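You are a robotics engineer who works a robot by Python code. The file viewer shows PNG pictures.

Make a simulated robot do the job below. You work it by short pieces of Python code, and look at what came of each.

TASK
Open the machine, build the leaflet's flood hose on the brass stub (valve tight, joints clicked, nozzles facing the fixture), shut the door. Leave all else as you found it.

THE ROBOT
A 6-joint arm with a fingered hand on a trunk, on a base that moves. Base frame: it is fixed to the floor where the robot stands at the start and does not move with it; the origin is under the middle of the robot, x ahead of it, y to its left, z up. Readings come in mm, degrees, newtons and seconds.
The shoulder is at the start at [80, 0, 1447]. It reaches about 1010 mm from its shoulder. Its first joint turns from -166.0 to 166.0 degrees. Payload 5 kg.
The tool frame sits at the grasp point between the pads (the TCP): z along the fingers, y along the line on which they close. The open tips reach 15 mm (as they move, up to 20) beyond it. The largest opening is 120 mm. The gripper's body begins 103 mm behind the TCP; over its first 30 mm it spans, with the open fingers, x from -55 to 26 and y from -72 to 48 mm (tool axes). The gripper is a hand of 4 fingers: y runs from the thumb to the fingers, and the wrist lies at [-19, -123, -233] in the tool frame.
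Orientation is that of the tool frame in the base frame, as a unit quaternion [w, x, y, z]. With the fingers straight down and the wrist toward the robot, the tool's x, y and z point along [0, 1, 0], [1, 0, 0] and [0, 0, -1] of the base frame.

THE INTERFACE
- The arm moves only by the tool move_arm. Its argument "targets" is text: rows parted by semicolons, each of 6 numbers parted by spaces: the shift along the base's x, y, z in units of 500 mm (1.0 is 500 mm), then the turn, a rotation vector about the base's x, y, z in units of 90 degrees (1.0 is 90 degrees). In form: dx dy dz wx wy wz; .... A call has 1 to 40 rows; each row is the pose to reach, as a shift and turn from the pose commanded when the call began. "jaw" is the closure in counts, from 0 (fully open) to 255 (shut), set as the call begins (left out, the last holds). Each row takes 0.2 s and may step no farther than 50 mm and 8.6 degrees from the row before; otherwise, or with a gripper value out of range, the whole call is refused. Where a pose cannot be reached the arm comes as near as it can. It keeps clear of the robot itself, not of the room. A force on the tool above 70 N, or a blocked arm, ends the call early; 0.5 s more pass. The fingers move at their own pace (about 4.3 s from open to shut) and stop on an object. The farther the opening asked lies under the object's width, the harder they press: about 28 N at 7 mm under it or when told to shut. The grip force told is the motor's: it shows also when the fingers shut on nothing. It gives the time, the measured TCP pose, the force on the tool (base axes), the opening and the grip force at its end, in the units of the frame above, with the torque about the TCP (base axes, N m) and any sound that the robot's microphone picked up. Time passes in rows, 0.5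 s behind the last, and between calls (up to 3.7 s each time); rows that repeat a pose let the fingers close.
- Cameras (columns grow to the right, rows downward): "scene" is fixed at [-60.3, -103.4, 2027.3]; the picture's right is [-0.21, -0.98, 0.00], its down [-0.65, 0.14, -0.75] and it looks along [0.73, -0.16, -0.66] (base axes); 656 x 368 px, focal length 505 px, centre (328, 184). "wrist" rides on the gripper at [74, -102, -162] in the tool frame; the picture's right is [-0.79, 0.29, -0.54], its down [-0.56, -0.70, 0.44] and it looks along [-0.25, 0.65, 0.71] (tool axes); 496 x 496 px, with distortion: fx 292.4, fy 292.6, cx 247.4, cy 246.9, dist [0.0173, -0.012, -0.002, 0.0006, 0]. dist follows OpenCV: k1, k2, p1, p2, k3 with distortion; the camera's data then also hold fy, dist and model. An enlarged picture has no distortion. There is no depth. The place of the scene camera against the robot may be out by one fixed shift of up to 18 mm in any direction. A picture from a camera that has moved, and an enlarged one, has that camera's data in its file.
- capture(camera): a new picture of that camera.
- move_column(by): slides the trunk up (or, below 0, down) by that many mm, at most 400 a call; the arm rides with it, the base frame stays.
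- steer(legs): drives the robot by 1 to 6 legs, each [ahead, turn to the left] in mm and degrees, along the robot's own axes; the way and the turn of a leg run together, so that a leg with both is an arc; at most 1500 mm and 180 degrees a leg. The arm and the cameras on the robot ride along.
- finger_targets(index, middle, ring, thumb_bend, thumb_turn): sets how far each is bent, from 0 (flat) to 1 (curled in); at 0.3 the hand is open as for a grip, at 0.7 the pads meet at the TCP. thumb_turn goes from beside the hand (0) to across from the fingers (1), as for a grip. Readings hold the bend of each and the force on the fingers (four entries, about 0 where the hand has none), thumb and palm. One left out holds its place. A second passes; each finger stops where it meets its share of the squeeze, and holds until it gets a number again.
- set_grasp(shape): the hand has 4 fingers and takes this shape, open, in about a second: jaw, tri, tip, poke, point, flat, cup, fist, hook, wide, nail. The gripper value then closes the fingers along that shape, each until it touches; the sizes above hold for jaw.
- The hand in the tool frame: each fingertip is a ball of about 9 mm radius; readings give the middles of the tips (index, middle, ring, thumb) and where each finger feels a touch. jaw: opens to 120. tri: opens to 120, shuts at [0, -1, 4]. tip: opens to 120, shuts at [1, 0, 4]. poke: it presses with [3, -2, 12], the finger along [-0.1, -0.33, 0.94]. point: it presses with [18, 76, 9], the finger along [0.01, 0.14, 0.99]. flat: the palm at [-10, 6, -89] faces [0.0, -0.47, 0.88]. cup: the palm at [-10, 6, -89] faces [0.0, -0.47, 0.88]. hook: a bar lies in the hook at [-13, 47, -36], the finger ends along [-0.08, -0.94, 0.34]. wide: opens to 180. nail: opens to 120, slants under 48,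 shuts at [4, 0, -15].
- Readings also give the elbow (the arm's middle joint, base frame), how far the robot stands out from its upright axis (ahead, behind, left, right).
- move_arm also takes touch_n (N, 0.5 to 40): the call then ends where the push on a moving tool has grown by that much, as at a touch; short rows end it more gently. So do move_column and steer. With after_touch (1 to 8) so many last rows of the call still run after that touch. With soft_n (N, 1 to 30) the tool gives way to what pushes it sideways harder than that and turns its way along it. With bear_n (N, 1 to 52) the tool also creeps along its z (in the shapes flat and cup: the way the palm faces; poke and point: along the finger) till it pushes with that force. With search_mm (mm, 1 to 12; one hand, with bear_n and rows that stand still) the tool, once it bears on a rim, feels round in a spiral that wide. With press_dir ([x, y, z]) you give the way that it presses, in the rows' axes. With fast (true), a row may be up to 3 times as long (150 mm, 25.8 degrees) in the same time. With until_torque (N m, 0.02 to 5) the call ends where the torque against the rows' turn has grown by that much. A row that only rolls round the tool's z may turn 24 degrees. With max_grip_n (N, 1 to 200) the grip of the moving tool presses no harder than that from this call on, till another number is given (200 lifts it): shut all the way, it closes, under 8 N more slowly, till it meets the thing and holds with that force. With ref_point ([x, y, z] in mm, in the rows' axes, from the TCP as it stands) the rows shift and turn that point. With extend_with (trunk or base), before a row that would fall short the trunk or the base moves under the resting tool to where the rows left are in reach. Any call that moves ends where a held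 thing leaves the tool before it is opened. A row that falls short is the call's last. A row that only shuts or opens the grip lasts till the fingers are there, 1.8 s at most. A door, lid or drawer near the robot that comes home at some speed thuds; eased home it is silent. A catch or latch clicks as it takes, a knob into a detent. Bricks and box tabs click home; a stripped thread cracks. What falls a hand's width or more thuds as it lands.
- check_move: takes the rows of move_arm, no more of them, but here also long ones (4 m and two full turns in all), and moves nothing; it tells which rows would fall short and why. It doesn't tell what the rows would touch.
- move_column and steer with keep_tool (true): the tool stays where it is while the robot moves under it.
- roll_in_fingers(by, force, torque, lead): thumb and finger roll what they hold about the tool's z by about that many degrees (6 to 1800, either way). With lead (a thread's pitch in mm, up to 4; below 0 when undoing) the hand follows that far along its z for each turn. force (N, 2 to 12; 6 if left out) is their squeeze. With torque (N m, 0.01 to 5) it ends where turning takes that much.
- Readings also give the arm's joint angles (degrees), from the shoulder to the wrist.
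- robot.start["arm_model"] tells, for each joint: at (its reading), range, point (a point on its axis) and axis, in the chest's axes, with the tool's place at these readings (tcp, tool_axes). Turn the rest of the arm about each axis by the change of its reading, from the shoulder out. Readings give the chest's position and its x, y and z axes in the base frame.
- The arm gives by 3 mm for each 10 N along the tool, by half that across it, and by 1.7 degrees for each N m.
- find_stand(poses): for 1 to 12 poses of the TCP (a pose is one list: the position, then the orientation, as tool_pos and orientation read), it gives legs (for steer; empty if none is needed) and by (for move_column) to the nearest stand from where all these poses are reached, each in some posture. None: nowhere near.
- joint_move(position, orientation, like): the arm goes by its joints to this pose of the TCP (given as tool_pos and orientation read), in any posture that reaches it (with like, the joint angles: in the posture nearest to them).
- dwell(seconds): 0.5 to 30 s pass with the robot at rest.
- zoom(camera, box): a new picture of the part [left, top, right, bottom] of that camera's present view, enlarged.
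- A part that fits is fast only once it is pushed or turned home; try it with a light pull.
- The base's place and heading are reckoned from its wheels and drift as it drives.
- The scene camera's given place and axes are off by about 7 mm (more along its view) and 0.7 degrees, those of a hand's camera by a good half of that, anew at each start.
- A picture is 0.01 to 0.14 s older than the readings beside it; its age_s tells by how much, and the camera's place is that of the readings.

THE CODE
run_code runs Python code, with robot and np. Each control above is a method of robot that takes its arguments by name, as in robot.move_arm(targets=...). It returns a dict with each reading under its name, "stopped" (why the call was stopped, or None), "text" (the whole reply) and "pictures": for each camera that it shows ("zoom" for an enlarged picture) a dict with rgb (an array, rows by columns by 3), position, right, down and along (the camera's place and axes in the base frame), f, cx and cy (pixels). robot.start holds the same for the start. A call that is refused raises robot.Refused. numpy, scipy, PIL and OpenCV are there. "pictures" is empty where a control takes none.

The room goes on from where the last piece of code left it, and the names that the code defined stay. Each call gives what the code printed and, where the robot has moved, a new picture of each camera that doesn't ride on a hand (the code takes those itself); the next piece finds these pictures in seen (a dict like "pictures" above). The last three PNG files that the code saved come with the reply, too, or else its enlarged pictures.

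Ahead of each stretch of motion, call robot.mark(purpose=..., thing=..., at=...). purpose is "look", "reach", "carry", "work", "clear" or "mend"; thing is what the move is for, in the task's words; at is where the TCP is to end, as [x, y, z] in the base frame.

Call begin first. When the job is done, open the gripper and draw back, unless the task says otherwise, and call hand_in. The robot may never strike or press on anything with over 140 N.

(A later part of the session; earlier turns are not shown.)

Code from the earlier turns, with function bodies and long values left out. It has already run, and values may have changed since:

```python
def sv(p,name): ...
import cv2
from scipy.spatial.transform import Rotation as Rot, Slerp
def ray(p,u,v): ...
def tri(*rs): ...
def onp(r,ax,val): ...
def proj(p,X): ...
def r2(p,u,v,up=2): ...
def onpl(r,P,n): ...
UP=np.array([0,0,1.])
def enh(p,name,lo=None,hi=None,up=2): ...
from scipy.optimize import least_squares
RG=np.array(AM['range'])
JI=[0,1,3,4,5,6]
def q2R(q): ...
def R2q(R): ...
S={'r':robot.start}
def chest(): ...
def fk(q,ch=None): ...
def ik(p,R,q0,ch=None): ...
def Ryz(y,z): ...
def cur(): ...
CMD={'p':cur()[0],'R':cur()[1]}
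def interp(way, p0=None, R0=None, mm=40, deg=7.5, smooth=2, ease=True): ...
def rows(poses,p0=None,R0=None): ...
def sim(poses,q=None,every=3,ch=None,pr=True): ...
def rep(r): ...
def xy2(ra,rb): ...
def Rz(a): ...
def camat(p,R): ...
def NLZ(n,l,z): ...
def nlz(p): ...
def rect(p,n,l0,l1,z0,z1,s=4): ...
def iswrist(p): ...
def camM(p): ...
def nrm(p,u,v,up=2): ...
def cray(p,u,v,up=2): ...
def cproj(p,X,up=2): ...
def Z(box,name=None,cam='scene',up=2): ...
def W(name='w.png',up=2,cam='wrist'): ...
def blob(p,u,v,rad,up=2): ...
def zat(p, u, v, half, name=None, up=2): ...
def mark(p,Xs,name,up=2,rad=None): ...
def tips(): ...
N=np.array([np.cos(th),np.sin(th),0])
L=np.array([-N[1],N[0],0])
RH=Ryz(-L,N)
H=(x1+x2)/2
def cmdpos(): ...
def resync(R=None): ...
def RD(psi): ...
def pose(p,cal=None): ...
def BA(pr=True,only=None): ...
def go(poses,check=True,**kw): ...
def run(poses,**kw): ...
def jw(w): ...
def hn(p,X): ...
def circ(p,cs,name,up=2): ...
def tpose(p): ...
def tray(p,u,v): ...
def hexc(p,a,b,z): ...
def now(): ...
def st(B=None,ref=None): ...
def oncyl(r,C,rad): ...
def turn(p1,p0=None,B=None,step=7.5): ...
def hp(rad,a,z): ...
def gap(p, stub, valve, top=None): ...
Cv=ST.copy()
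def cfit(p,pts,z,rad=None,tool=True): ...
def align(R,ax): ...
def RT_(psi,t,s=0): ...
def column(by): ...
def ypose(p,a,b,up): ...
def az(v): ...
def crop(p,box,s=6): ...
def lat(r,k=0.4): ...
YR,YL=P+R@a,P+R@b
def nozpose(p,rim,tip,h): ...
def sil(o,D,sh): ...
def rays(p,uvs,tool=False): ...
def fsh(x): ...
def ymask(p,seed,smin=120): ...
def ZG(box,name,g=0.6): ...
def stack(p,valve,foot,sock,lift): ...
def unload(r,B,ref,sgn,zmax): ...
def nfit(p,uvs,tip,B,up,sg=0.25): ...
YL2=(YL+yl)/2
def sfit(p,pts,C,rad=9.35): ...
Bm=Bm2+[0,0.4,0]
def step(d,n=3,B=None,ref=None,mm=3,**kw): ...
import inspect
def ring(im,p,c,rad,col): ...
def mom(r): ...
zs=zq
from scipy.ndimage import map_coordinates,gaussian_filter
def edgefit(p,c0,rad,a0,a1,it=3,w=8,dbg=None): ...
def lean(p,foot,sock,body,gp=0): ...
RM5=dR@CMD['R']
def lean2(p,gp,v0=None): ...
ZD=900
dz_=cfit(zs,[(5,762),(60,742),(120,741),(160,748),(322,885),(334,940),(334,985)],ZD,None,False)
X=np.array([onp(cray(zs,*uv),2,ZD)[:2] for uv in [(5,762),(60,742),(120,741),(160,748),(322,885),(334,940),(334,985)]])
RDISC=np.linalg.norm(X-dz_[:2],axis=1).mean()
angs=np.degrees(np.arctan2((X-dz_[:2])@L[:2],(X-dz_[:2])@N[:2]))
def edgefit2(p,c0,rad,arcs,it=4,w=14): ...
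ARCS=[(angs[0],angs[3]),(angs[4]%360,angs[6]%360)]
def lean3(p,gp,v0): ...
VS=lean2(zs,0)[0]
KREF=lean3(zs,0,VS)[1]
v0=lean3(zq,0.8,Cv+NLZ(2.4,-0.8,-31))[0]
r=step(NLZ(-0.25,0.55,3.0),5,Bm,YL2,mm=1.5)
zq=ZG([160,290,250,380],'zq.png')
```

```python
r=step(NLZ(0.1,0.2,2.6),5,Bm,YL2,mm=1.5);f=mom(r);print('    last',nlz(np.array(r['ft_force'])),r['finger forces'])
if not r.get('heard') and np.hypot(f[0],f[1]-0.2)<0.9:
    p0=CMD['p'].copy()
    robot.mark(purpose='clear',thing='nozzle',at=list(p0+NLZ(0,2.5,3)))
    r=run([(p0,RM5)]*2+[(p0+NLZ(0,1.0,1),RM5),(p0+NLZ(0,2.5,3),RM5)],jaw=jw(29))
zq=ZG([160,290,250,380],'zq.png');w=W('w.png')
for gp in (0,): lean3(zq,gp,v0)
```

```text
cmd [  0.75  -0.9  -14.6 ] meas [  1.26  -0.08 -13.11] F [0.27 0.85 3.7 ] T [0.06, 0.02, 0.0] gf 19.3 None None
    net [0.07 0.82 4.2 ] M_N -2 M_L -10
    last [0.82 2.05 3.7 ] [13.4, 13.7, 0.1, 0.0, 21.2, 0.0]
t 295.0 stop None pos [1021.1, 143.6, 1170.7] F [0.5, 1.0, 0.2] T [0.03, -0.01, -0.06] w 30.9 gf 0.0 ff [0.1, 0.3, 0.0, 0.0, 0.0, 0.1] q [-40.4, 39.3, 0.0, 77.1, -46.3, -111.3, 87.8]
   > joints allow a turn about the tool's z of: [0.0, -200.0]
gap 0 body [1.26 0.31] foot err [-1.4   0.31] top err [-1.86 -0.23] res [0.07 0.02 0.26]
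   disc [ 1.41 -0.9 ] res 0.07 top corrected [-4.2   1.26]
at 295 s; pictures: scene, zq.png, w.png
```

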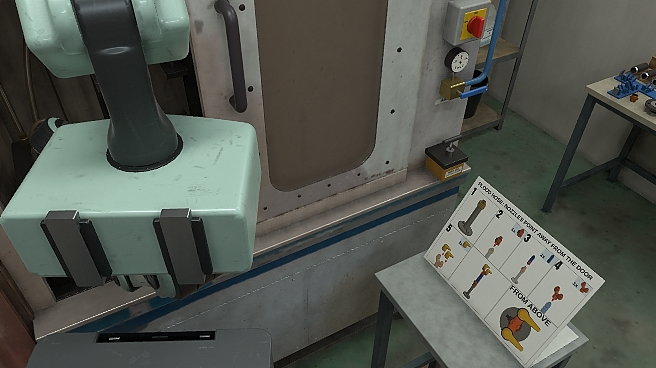

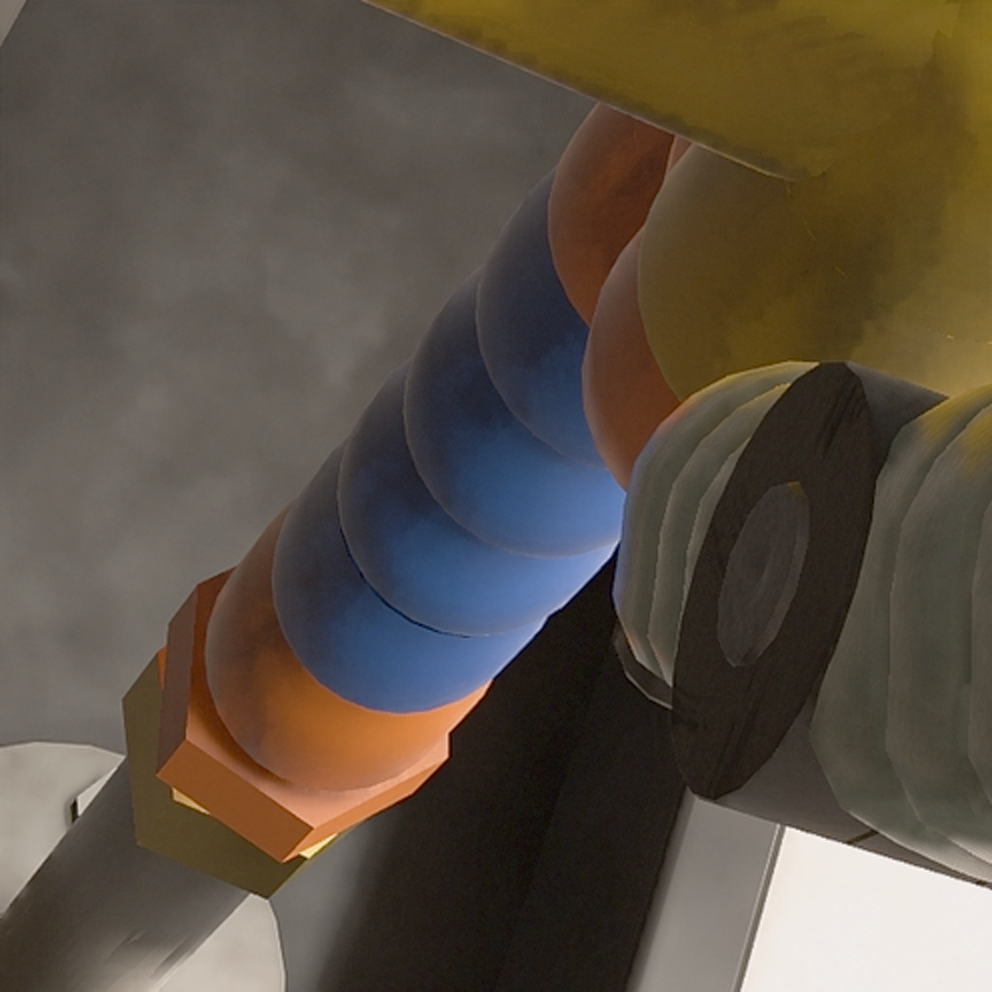

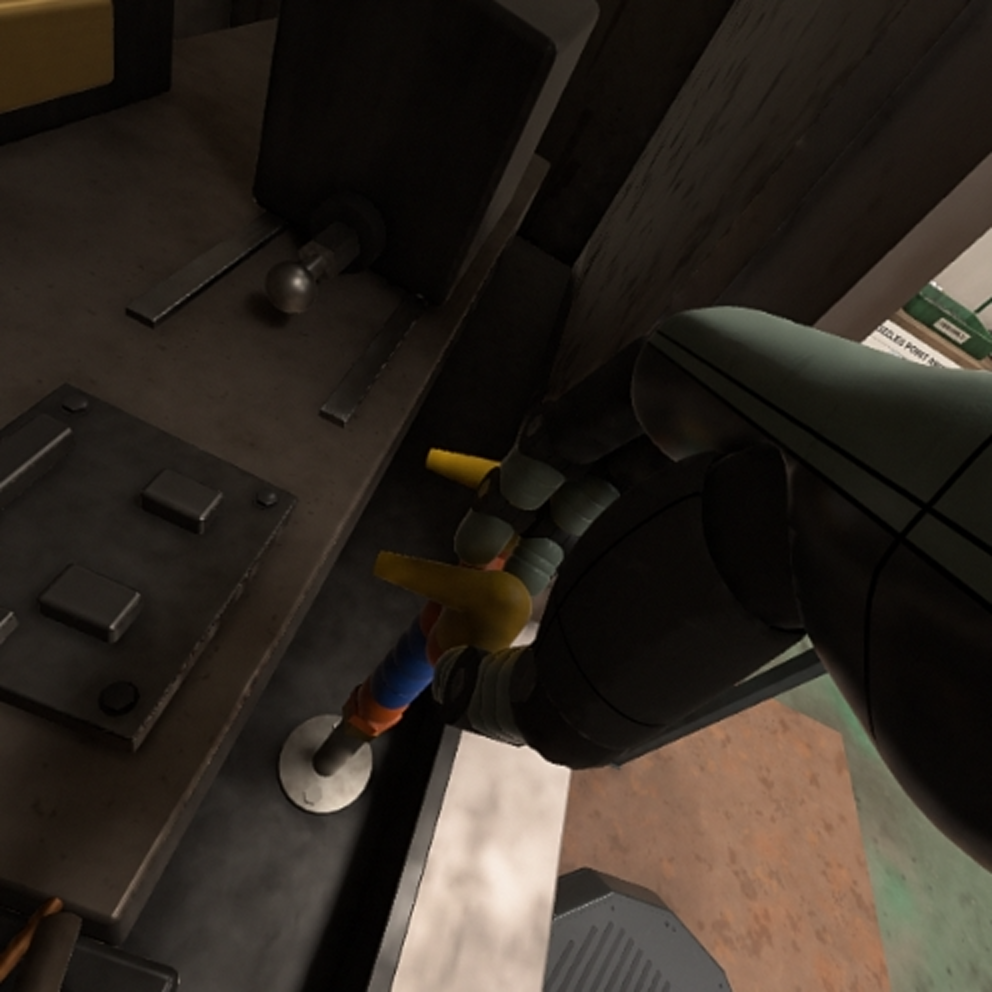

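```python
print(S['r'].get('heard'),S['r']['fingertips'])
v0=cfit(zq,[(206,660),(215,708),(252,758),(312,788)],Cv[2]-31,13.6,False)
v0=lean3(zq,0,v0)[0]
P,R=cur()
print('tips',[nlz(P+R@np.array(t)-YL2).round(1) for t in S['r']['fingertips']],'YR',nlz(YR-YL2))
print('TCP',nlz(P),'H',nlz(H),'RH',nlz(RH[:,0]),nlz(RH[:,1]),nlz(RH[:,2]))
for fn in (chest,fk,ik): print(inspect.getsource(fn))
print(RG[JI]);print('chest',nlz(chest()[0]))
print(robot.start['text'])
```

```text
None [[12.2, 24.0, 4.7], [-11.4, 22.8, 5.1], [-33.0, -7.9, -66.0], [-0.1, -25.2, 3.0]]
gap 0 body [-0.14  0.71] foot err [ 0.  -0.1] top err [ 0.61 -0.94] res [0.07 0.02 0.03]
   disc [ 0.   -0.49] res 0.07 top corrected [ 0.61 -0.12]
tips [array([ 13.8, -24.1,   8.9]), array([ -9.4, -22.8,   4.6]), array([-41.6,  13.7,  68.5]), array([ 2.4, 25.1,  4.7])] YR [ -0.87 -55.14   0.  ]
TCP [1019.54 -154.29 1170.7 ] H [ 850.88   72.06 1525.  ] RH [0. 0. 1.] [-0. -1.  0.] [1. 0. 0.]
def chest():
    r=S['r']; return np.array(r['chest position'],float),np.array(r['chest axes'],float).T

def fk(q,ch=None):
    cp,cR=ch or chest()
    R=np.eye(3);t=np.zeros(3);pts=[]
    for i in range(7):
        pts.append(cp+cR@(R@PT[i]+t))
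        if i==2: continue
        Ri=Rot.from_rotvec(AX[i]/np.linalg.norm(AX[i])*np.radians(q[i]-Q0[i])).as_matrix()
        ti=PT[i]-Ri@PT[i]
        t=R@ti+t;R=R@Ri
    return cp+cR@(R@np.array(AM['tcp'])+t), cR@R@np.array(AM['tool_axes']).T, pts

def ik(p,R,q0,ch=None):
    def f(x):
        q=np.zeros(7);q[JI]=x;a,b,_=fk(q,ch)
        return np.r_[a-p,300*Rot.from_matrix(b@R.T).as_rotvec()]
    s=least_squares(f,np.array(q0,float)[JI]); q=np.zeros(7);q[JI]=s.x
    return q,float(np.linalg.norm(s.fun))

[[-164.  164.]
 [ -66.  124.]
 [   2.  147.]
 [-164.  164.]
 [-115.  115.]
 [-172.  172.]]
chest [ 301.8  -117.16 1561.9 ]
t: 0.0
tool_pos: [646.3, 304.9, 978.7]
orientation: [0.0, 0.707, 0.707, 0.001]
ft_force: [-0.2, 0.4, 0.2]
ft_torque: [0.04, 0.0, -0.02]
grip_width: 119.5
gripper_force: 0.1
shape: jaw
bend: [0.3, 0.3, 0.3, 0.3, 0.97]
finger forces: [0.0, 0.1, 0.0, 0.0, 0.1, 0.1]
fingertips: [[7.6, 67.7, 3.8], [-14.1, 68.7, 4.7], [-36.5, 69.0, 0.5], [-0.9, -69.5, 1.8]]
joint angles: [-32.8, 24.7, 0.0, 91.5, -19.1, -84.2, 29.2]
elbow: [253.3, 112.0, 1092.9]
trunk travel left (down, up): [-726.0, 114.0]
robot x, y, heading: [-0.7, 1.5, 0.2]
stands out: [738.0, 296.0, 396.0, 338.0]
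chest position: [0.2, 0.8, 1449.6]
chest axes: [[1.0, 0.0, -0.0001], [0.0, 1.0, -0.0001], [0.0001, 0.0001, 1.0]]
at 295 s; pictures: none, as the robot has not moved
```

```python
c0=CMD['p'].copy()
RE=RT_(-91,17,0)
for s_ in (-4.5,4.5): print(s_,nlz(RT_(-91,17,s_)[:,2]))
def chest_after(d,turn,dz=0):
    cp,cR=chest();h=np.arctan2(cR[1,0],cR[0,0]);a=np.radians(turn)
    ch_=d if abs(a)<1e-6 else 2*d/a*np.sin(a/2)
    Rr=Rot.from_euler('z',a).as_matrix()
    return cp+ch_*np.array([np.cos(h+a/2),np.sin(h+a/2),0])+dz*UP,Rr@cR
for d,tn,dz in [(0,0,0),(-150,0,0),(-250,0,0),(-325,10.3,0),(-325,10.3,-112)]:
    ch=chest_after(d,tn,dz);print('stand',d,tn,dz,nlz(ch[0]).round(0))
    q=np.array([-30,30,0,110,-20,-20,30.])
    for l in (-398,-160,72):
        q,e=ik(NLZ(860,l,1525),RH,q,ch);pts=fk(q,ch)[2];print('  ',l,q[JI].round(0),'e%.0f'%e,'el',nlz(pts[3]).round(0),'wr',nlz(pts[5]).round(0))
qq=list(R2q(RH))
print(robot.find_stand(poses=[list(NLZ(n_,l,1525))+qq for n_,l in [(780,-398),(860,-398),(860,-160),(860,90),(760,72)]])['text'])
```

```text
-4.5 [ 0.29  0.07 -0.95]
4.5 [ 0.29 -0.08 -0.95]
stand 0 0 0 [ 302. -117. 1562.]
   -398 [ -2.  18. 148. -12. -77.  93.] e0 el [ 521. -224. 1184.] wr [ 627. -275. 1506.]
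   -160 [-52.  18. 149. -62. -84. 102.] e0 el [ 521.  -86. 1184.] wr [ 627.  -37. 1506.]
   72 [-81.  30. 122. -91. -90. 118.] e0 el [ 512.   37. 1225.] wr [ 627.  195. 1506.]
stand -150 0 0 [ 168.  -49. 1562.]
   -398 [ -1.  30. 122. -12. -62.  96.] e0 el [ 451. -189. 1225.] wr [ 627. -275. 1506.]
   -160 [-34.  26. 129. -47. -73. 107.] e0 el [ 453.  -59. 1212.] wr [ 627.  -37. 1506.]
   72 [-63.  34. 113. -76. -81. 122.] e0 el [ 450.   67. 1243.] wr [ 627.  195. 1506.]
stand -250 0 0 [  79.   -3. 1562.]
   -398 [ -1.  39. 102. -14. -52.  99.] e0 el [ 407. -167. 1267.] wr [ 627. -275. 1506.]
   -160 [-27.  34. 113. -42. -64. 112.] e0 el [ 409.  -38. 1242.] wr [ 627.  -37. 1506.]
   72 [-53.  39. 102. -69. -73. 126.] e0 el [ 407.   87. 1267.] wr [ 627.  195. 1506.]
stand -325 10.3 0 [   1.    4. 1562.]
   -398 [  8.  47.  84. -18. -43. 103.] e0 el [ 372. -156. 1311.] wr [ 627. -275. 1506.]
   -160 [-15.  41.  98. -43. -57. 117.] e0 el [ 373.  -29. 1277.] wr [ 627.  -37. 1506.]
   72 [-38.  45.  88. -67. -68. 132.] e0 el [ 372.   96. 1300.] wr [ 627.  195. 1506.]
stand -325 10.3 -112 [   1.    4. 1450.]
   -398 [  8.  58.  84. -15. -53.  99.] e0 el [ 408. -173. 1263.] wr [ 627. -275. 1506.]
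   -160 [-15.  53.  97. -39. -66. 108.] e0 el [ 424.  -30. 1230.] wr [ 627.  -37. 1506.]
   72 [-38.  56.  88. -63. -72. 122.] e0 el [ 412.  111. 1253.] wr [ 627.  195. 1506.]
legs: [[0.0, 45.0], [-106.1, 0.0], [0.0, -45.0]]
by: 0.0
at 295 s; pictures: scene
```

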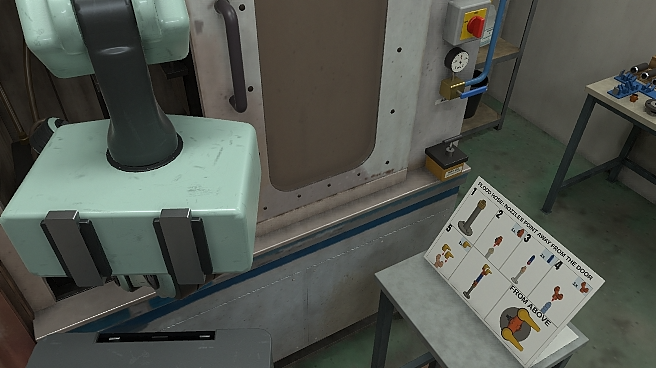

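```python
EX=NLZ(870,-195,1235);REX=RT_(-82,34,8)
pa_=interp([(c0+30*UP,RM5)],mm=10,ease=False)
pb_=interp([(c0+NLZ(-4,0,52),RT_(-91,15,4.5)),(EX,REX)],p0=c0+30*UP,R0=RM5,mm=24,deg=4,smooth=1)
ps=pa_+pb_
sim(ps,every=1);print(robot.check_move(targets=rows(ps))['text'])
for p,R in ps[:8]: print([nlz(p+R@np.array(t)-YL2).round(0).tolist() for t in S['r']['fingertips']])
```

```text
0 [1021.  145. 1180.] q [ -40.   40.   78.  -47. -112.   86.] dq2 el [ 653.  105. 1271.] wr [ 928.  264. 1397.] 
1 [1021.  145. 1190.] q [ -40.   40.   79.  -47. -113.   85.] dq1 el [ 655.  106. 1274.] wr [ 928.  264. 1407.] 
2 [1021.  145. 1200.] q [ -40.   41.   80.  -47. -114.   84.] dq1 el [ 658.  108. 1277.] wr [ 928.  264. 1417.] 
3 [1019.  144. 1210.] q [ -41.   40.   82.  -48. -114.   84.] dq2 el [ 655.  107. 1274.] wr [ 920.  262. 1424.] 
4 [1013.  141. 1219.] q [ -41.   38.   87.  -49. -114.   85.] dq5 el [ 644.  103. 1263.] wr [ 901.  256. 1429.] 
5 [ 998.  131. 1224.] q [ -41.   34.   95.  -50. -114.   83.] dq7 el [ 626.   94. 1245.] wr [ 873.  242. 1429.] 
6 [ 978.  118. 1226.] q [ -42.   30.  102.  -51. -113.   82.] dq8 el [ 604.   82. 1225.] wr [ 841.  225. 1426.] 
7 [ 958.  106. 1228.] q [ -42.   25.  110.  -51. -112.   81.] dq7 el [ 581.   68. 1208.] wr [ 809.  207. 1421.] 
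8 [ 939.   93. 1230.] q [ -42.   21.  116.  -51. -110.   81.] dq7 el [ 557.   55. 1193.] wr [ 778.  190. 1416.] 
9 [ 919.   81. 1232.] q [ -42.   17.  122.  -51. -108.   81.] dq6 el [ 532.   40. 1180.] wr [ 747.  172. 1411.] 
10 [ 902.   70. 1234.] q [ -42.   12.  127.  -51. -106.   81.] dq5 el [ 508.   25. 1170.] wr [ 719.  156. 1404.] 
11 [ 889.   62. 1235.] q [ -42.   10.  131.  -51. -105.   81.] dq3 el [ 492.   16. 1164.] wr [ 702.  146. 1401.] 
every row is in reach
fingertips at the last pose, as now bent (base frame): [[909.0, 44.0, 1240.0], [891.0, 37.0, 1227.0], [824.0, 51.0, 1270.0], [882.0, 85.0, 1230.0]]
[[14.0, -23.0, 18.0], [-9.0, -22.0, 14.0], [-41.0, 14.0, 78.0], [3.0, 26.0, 14.0]]
[[14.0, -23.0, 28.0], [-9.0, -22.0, 24.0], [-41.0, 14.0, 88.0], [3.0, 26.0, 24.0]]
[[14.0, -23.0, 38.0], [-9.0, -22.0, 34.0], [-41.0, 14.0, 98.0], [3.0, 26.0, 34.0]]
[[13.0, -23.0, 48.0], [-10.0, -22.0, 43.0], [-45.0, 15.0, 106.0], [1.0, 26.0, 44.0]]
[[5.0, -25.0, 59.0], [-18.0, -23.0, 52.0], [-56.0, 14.0, 113.0], [-6.0, 25.0, 53.0]]
[[-12.0, -29.0, 65.0], [-34.0, -28.0, 57.0], [-76.0, 8.0, 115.0], [-23.0, 20.0, 58.0]]
[[-34.0, -35.0, 67.0], [-56.0, -35.0, 58.0], [-101.0, 1.0, 114.0], [-46.0, 13.0, 60.0]]
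[[-56.0, -42.0, 70.0], [-78.0, -42.0, 60.0], [-127.0, -6.0, 113.0], [-69.0, 7.0, 62.0]]
at 295 s; pictures: scene
```

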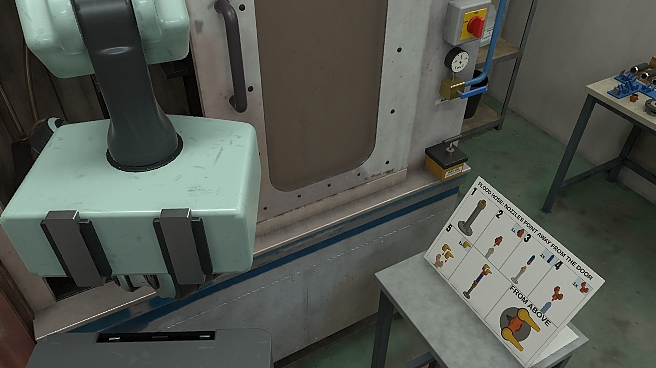

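```python
R30=RM5@Rot.from_euler('y',3.5,degrees=True).as_matrix();P30=c0+NLZ(0,-0.6,30)
ps=interp([(P30,R30)],mm=10.1,ease=False)+interp([(c0+NLZ(-6,0,50),RT_(-91,19,4.5)),(EX,REX)],p0=P30,R0=R30,mm=24,deg=4,smooth=1)
sim(ps,every=2)
robot.mark(purpose='clear',thing='flood hose',at=list(EX))
r=go(ps)
w=W('w.png')
```

```text
0 [1021.  145. 1180.] q [ -41.   39.   79.  -47. -112.   87.] dq2 el [ 650.  103. 1268.] wr [ 924.  262. 1396.] 
2 [1021.  144. 1200.] q [ -41.   39.   83.  -47. -112.   85.] dq2 el [ 648.  103. 1267.] wr [ 915.  259. 1413.] 
4 [1012.  141. 1217.] q [ -41.   36.   90.  -49. -112.   87.] dq5 el [ 633.   99. 1253.] wr [ 888.  252. 1422.] 
6 [ 978.  119. 1225.] q [ -42.   29.  104.  -51. -111.   84.] dq7 el [ 596.   78. 1220.] wr [ 833.  223. 1420.] 
8 [ 939.   94. 1229.] q [ -42.   20.  117.  -51. -109.   82.] dq6 el [ 552.   52. 1191.] wr [ 774.  189. 1412.] 
10 [ 902.   70. 1234.] q [ -42.   12.  127.  -51. -106.   82.] dq5 el [ 507.   25. 1169.] wr [ 719.  156. 1403.] 
11 [ 889.   62. 1235.] q [ -42.   10.  131.  -51. -105.   81.] dq3 el [ 492.   16. 1164.] wr [ 702.  146. 1401.] 
t 298.0 stop None pos [889.4, 60.2, 1233.8] F [0.3, 0.4, 0.6] T [-0.01, 0.03, -0.02] w 31.0 gf 0.1 ff [0.0, 0.0, 0.1, 0.0, 0.0, 0.0] q [-42.2, 9.4, 0.0, 130.4, -50.9, -104.8, 82.3]
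   > joints allow a turn about the tool's z of: [10.0, -170.0]
at 298 s; pictures: scene, w.png
```

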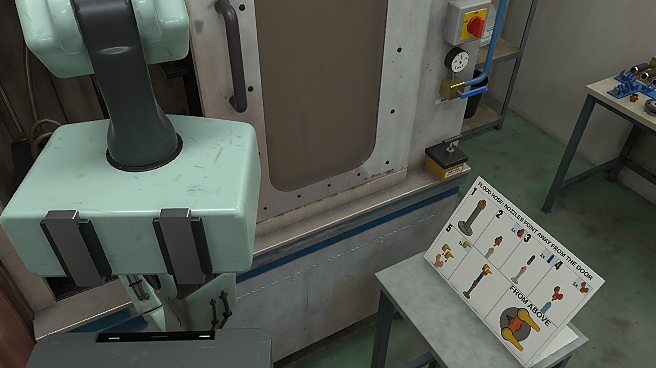

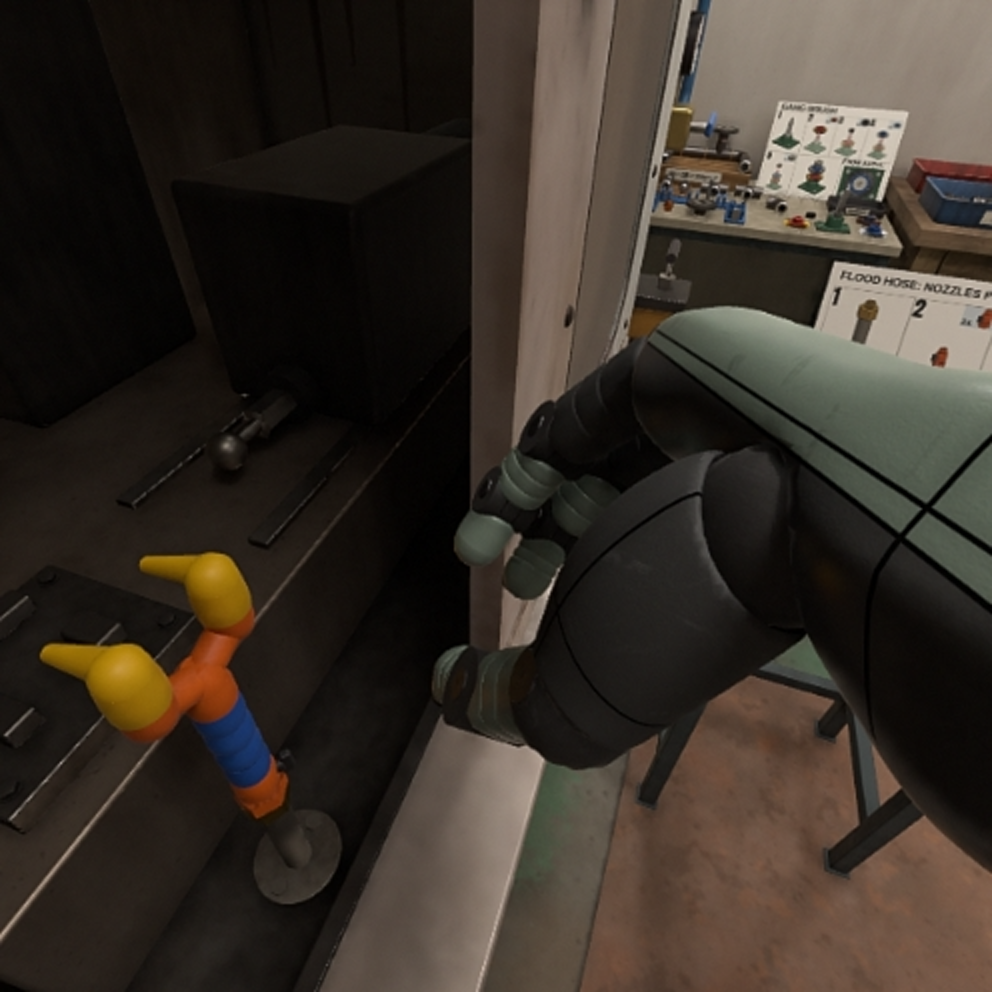

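```python
zf1=ZG([10,265,140,395],'zf1.png');zf2=ZG([80,335,170,425],'zf2.png')
```

```text
at 298 s; pictures: zf1.png, zf2.png
```

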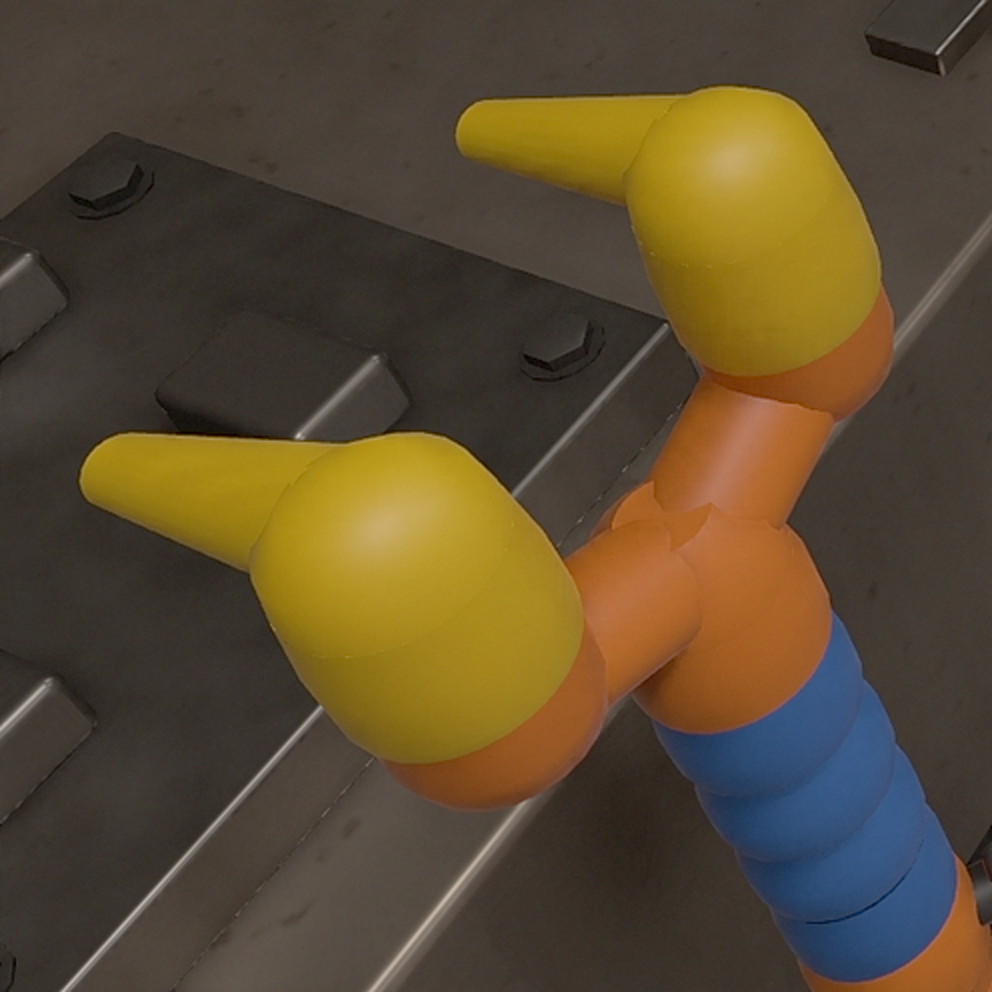

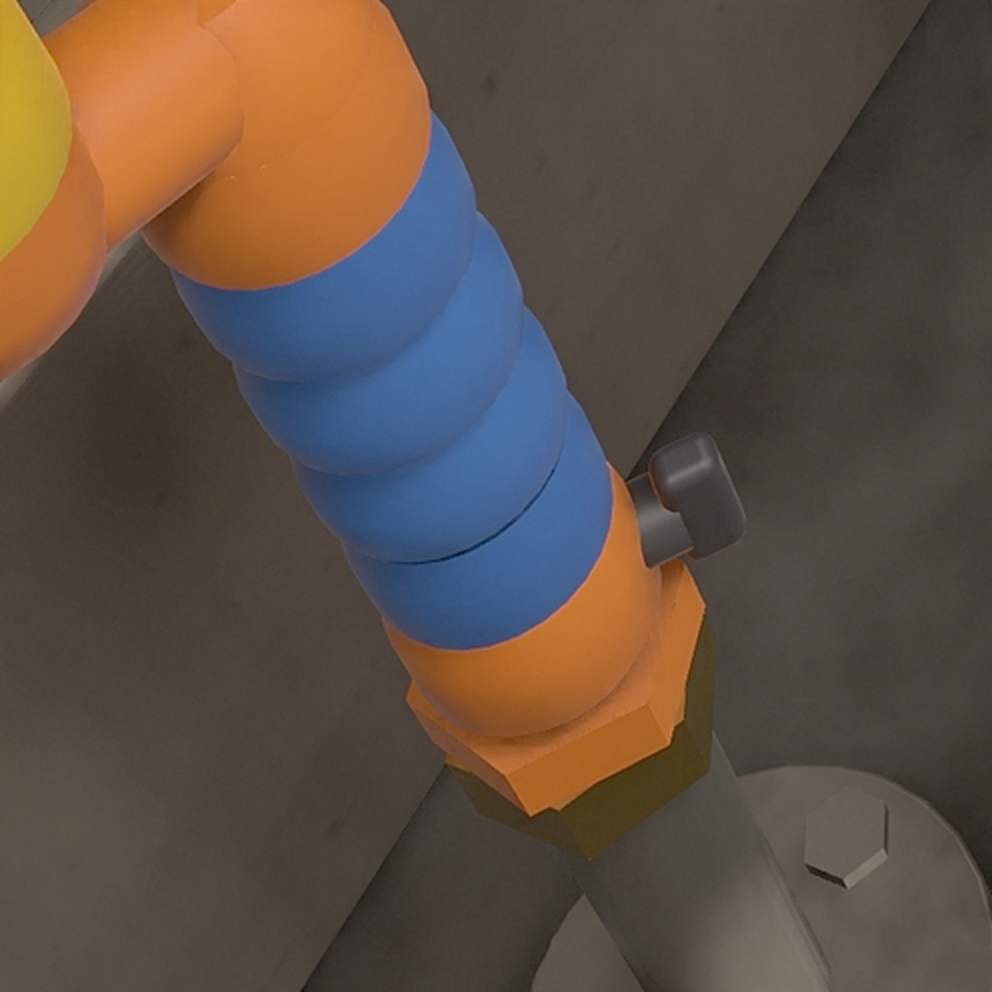

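```python
for zsp in (1170,1173):
    for nm,base,tip in (('left',(290,505),(100,470)),('right',(650,148),(470,128))):
        a=onp(cray(zf1,*base),2,zsp);b=onp(cray(zf1,*tip),2,zsp);print(nm,zsp,round(az(b-a),1),nlz(b).round(0))
a=onp(cray(zf1,668,324),2,1000);b=onp(cray(zf1,110,130),2,1000);print('plate edge',az(b-a))
PRE=NLZ(770,-398,1525)
robot.mark(purpose='reach',thing='door handle',at=list(NLZ(860,-398,1525)))
r=robot.steer(legs=[[-325,10.3]]);rep(r);print(r['robot x, y, heading'])
resync(cur()[1]);print(nlz(CMD['p']),nlz(cur()[0]))
```

```text
left 1170 9.2 [1057. -153. 1170.]
right 1170 12.6 [1057. -208. 1170.]
left 1173 9.2 [1054. -152. 1173.]
right 1173 12.6 [1054. -206. 1173.]
plate edge -0.14203209359635682
t 300.2 stop None pos [535.8, 189.2, 1236.8] F [-0.5, 0.5, 0.1] T [0.02, -0.04, -0.01] w 31.0 gf 0.0 ff [0.0, 0.1, 0.0, 0.0, 0.0, 0.0] q [-42.3, 9.4, 0.0, 130.3, -51.1, -104.8, 82.4]
[-6.2, 3.8, -0.7]
[ 569.64   26.72 1234.11] [ 567.53   28.14 1236.8 ]
at 300 s; pictures: scene
```

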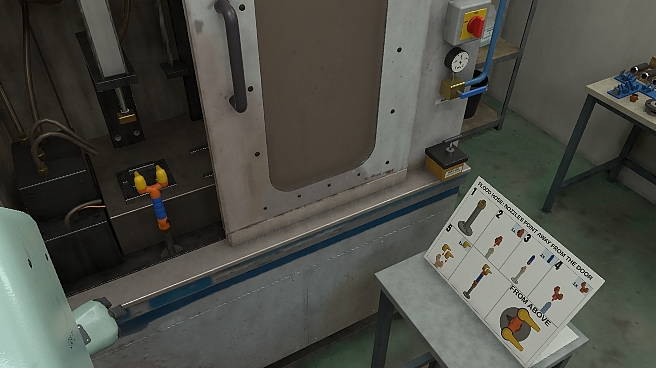

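```python
zs1=Z([105,150,205,250],'zs1.png','scene');zs2=Z([190,0,290,125],'zs2.png','scene');w=W('w.png')
```

```text
at 300 s; pictures: zs1.png, zs2.png, w.png
```

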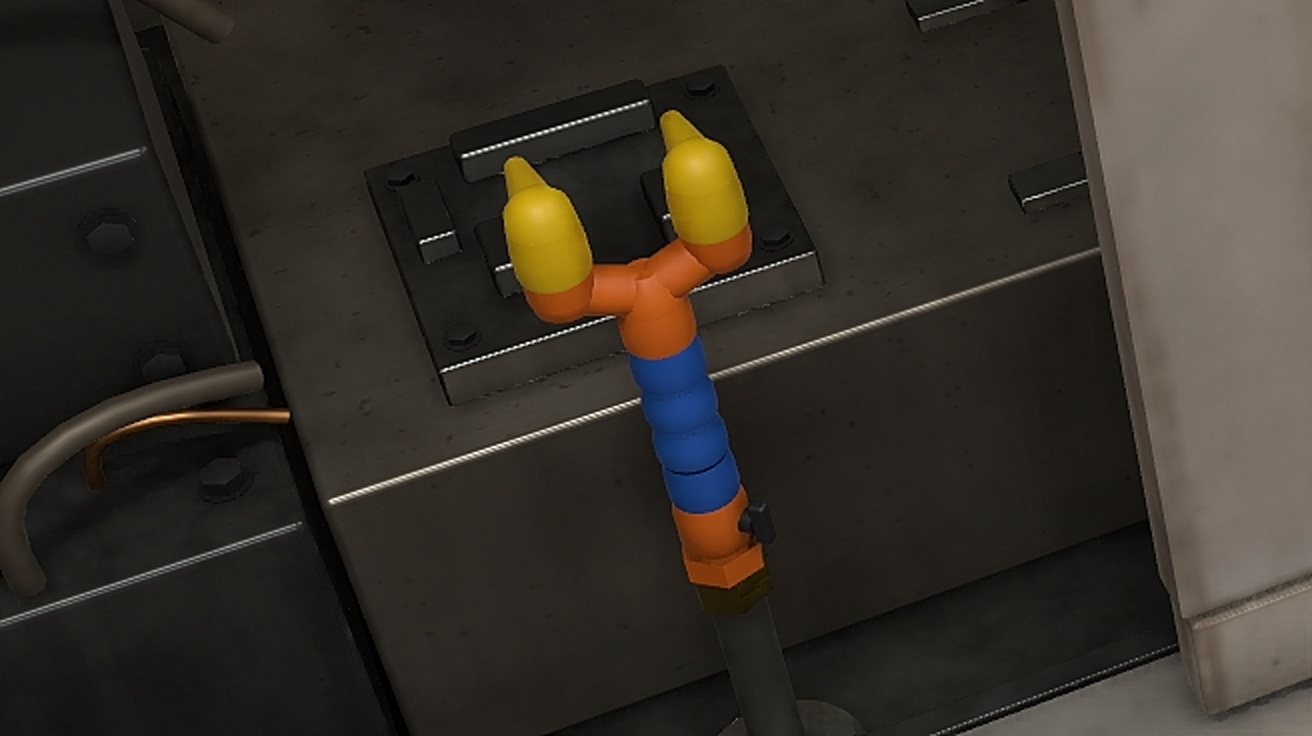

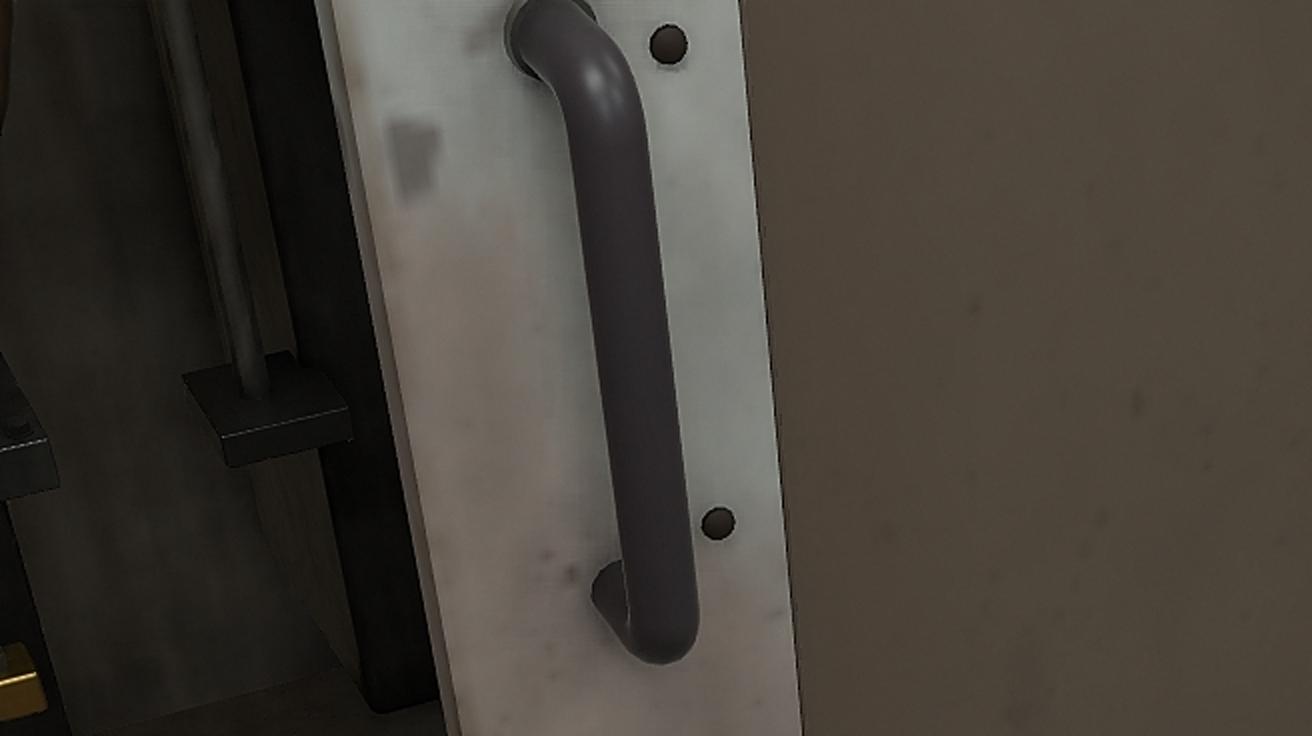

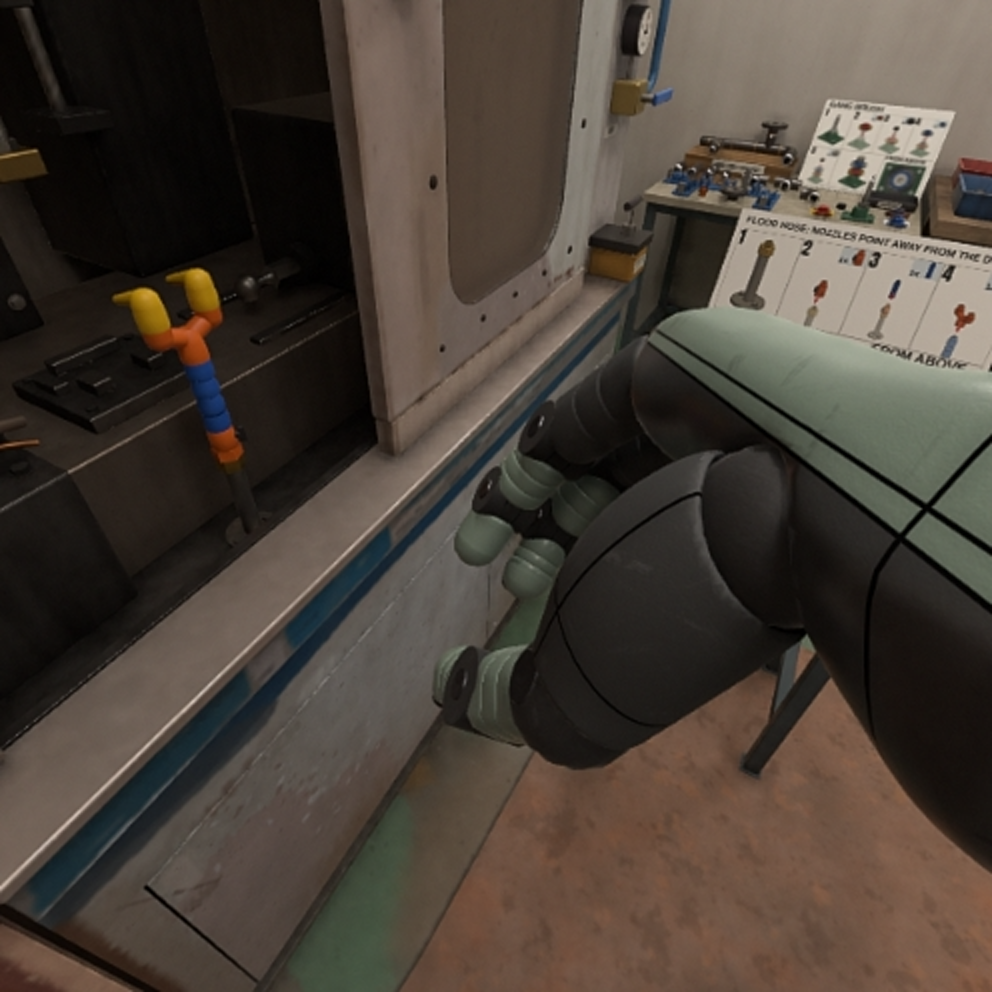

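```python
def tri2(r1,r2):
    A=np.zeros((3,3));b=np.zeros(3)
    for o,d in (r1,r2):
        d=d/np.linalg.norm(d);M=np.eye(3)-np.outer(d,d);A+=M;b+=M@o
    return np.linalg.solve(A,b)
for nm,a1_,a2_,b1_,b2_ in (('left',(375,520),(538,208),(100,470),(516,165)),('right',(730,155),(695,160),(470,128),(672,119))):
    a=tri2(cray(zf1,*a1_),cray(zs1,*a2_));b=tri2(cray(zf1,*b1_),cray(zs1,*b2_));print(nm,nlz(a).round(0),nlz(b).round(0),'heading',round(az(b-a),1))
print('bar (scene)',nlz(onpl(cray(zs2,632,340),NLZ(851,0,0),N)))
print('stack predicted in wrist',cproj(w,YL2+21*UP),cproj(w,YR+21*UP))
ps=interp([(PRE,RH)],mm=42,deg=7)
sim(ps,every=3);print(robot.check_move(targets=rows(ps))['text'])
```

```text
left [1018. -155. 1177.] [1065. -155. 1161.] heading 0.3
right [1015. -210. 1179.] [1063. -211. 1163.] heading -1.3
bar (scene) [ 851.   -398.81 1533.68]
stack predicted in wrist [140.06 289.19] [193.21 269.77]
0 [ 549.  176. 1245.] q [ -40.   10.  131.  -50. -103.   82.] dq3 el [ 156.   73. 1165.] wr [ 346.  226. 1405.] 
3 [ 617.  101. 1307.] q [-24.  12. 134. -39. -93.  80.] dq5 el [ 187.   55. 1170.] wr [ 388.  143. 1433.] 
6 [ 684.   26. 1369.] q [-10.  18. 131. -27. -82.  82.] dq4 el [ 232.   31. 1184.] wr [ 437.   65. 1456.] 
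9 [ 751.  -49. 1432.] q [  1.  25. 123. -18. -71.  86.] dq4 el [ 281.   -2. 1208.] wr [ 494.   -8. 1476.] 
12 [ 818. -124. 1494.] q [  9.  34. 110. -12. -58.  92.] dq5 el [ 329.  -39. 1244.] wr [ 558.  -77. 1496.] 
14 [ 852. -161. 1525.] q [ 12.  39. 101. -10. -51.  97.] dq3 el [ 352.  -57. 1268.] wr [ 593. -110. 1506.] 
every row is in reach
fingertips at the last pose, as now bent (base frame): [[863.0, -183.0, 1537.0], [863.0, -182.0, 1513.0], [786.0, -172.0, 1492.0], [847.0, -136.0, 1525.0]]
at 300 s; pictures: scene
```

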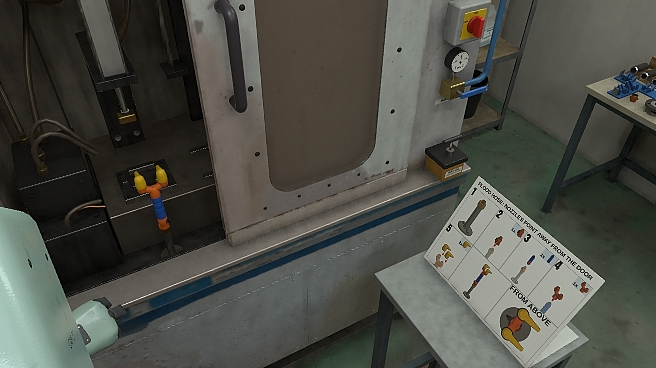

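```python
PRE=NLZ(795,-399,1525)
robot.mark(purpose='reach',thing='door handle',at=list(NLZ(860,-399,1525)))
r=robot.set_grasp(shape='jaw');rep(r)
r=go(interp([(NLZ(755,-385,1520),RH),(PRE,RH)],mm=42,deg=7),jaw=100,max_grip_n=200)
w=W('w.png');zs2=Z([170,20,300,140],'zs2.png','scene')
```

```text
t 301.1 stop None pos [539.1, 187.8, 1234.2] F [-0.8, -0.7, -0.2] T [0.0, -0.01, 0.02] w 116.4 gf 0.1 ff [0.0, 0.0, 0.1, 0.1, 0.0, 0.0] q [-42.3, 9.4, 0.0, 130.3, -51.0, -104.9, 82.4]
t 305.3 stop None pos [878.2, -152.9, 1523.5] F [0.1, 0.2, 0.6] T [0.01, 0.01, 0.0] w 74.5 gf 0.1 ff [0.0, 0.1, 0.1, 0.1, 0.0, 0.0] q [10.6, 41.0, 0.0, 96.4, -12.1, -48.1, 98.3]
   > joints allow a turn about the tool's z of: [110.0, -40.0]
at 305 s; pictures: scene, w.png, zs2.png
```

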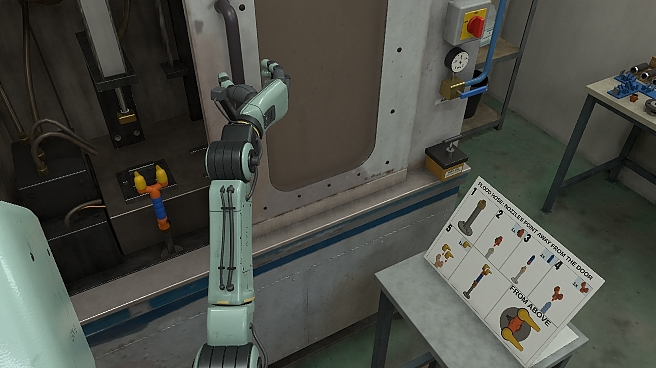

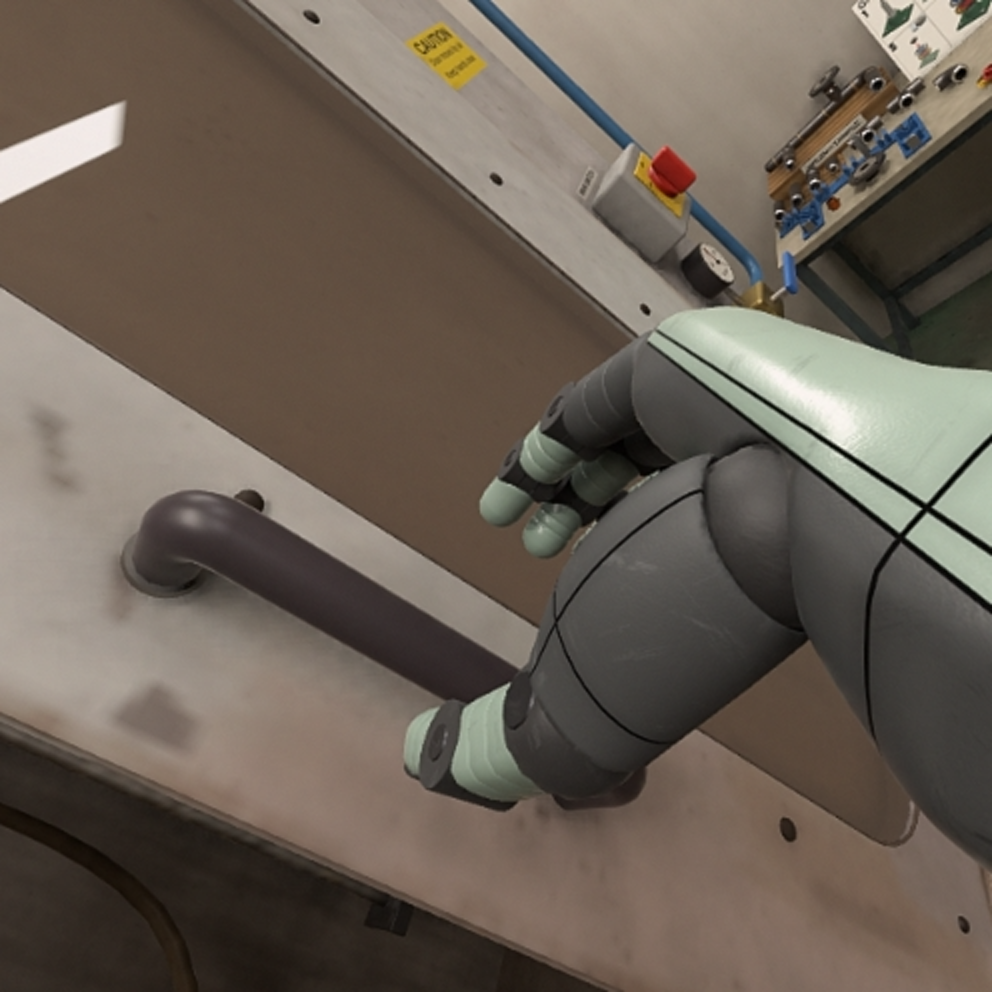

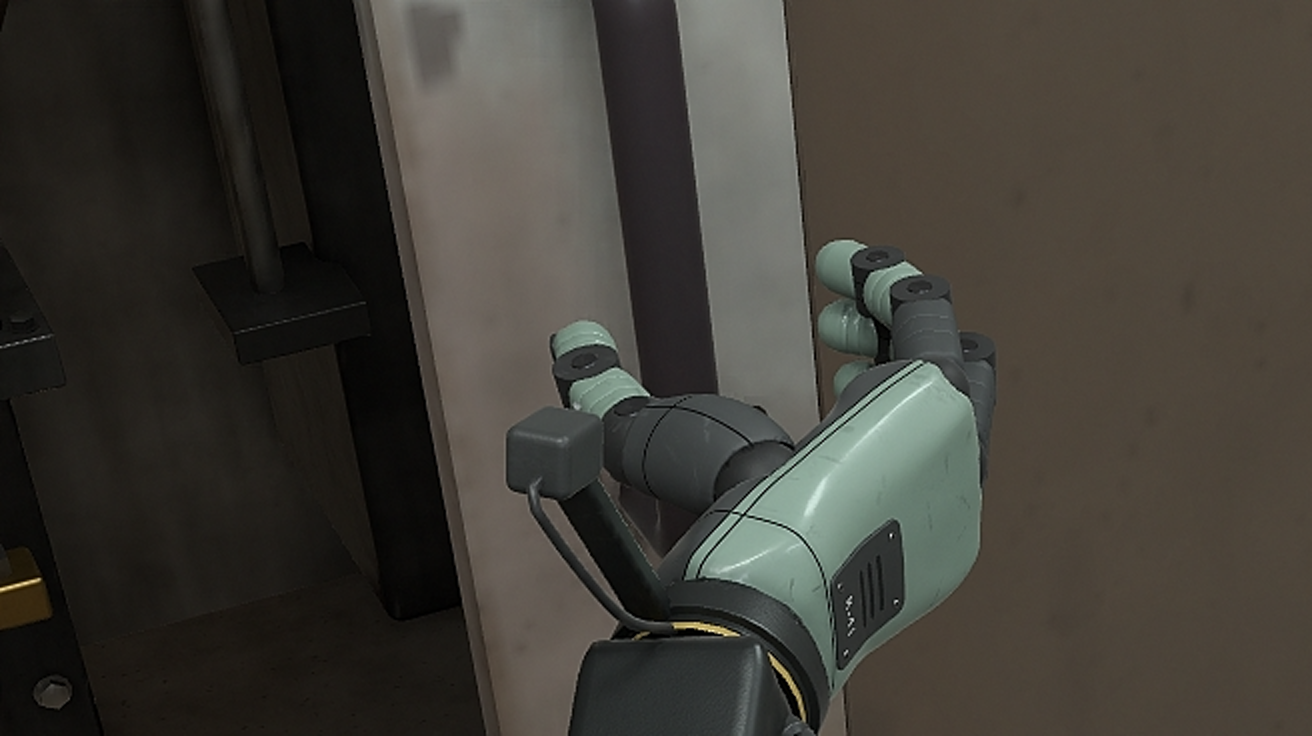

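```python
bw=[nlz(onpl(cray(w,*uv),NLZ(851,0,0),N)) for uv in ((300,578),(450,664))];print(bw)
for sp,wp in (((242,7),(250,500)),((257.5,154),(788,829)),((399,49.5),(645,310))):
    X=onpl(cray(seen['scene'],sp[0]*2+.5,sp[1]*2+.5),NLZ(899,0,0),N);print(nlz(X).round(0),nlz(onpl(cray(w,*wp),NLZ(899,0,0),N)).round(0))
lb=float(np.mean([b[1] for b in bw]));print(lb)
if abs(lb+399)<8:
    G=NLZ(860,(lb-399)/2,1525)
    r=go(interp([(G,RH)],mm=20),jaw=125)
    if not r['stopped']: r=run([(G,RH)],jaw=255)
    w=W('w.png')
```

```text
[array([ 851.  , -398.13, 1579.36]), array([ 851.  , -398.64, 1509.39])]
Traceback (most recent call last):
  File "code142", line 3, in <module>
    X=onpl(cray(seen['scene'],sp[0]*2+.5,sp[1]*2+.5),NLZ(899,0,0),N);print(nlz(X).round(0),nlz(onpl(cray(w,*wp),NLZ(899,0,0),N)).round(0))
           ~~~~^^^^^^^^^^^^^^^^^^^^^^^^^^^^^^^^^^^^^
  File "code15", line 17, in cray
    o,M=pose(p);d=M@np.r_[nrm(p,u,v,up),1];return o,d/np.linalg.norm(d)
        ~~~~^^^
  File "code32", line 6, in pose
    cal=cal or CAL;c=cal[p['cam']]
                         ~^^^^^^^
KeyError: 'cam'
at 305 s; pictures: none, as the robot has not moved
```

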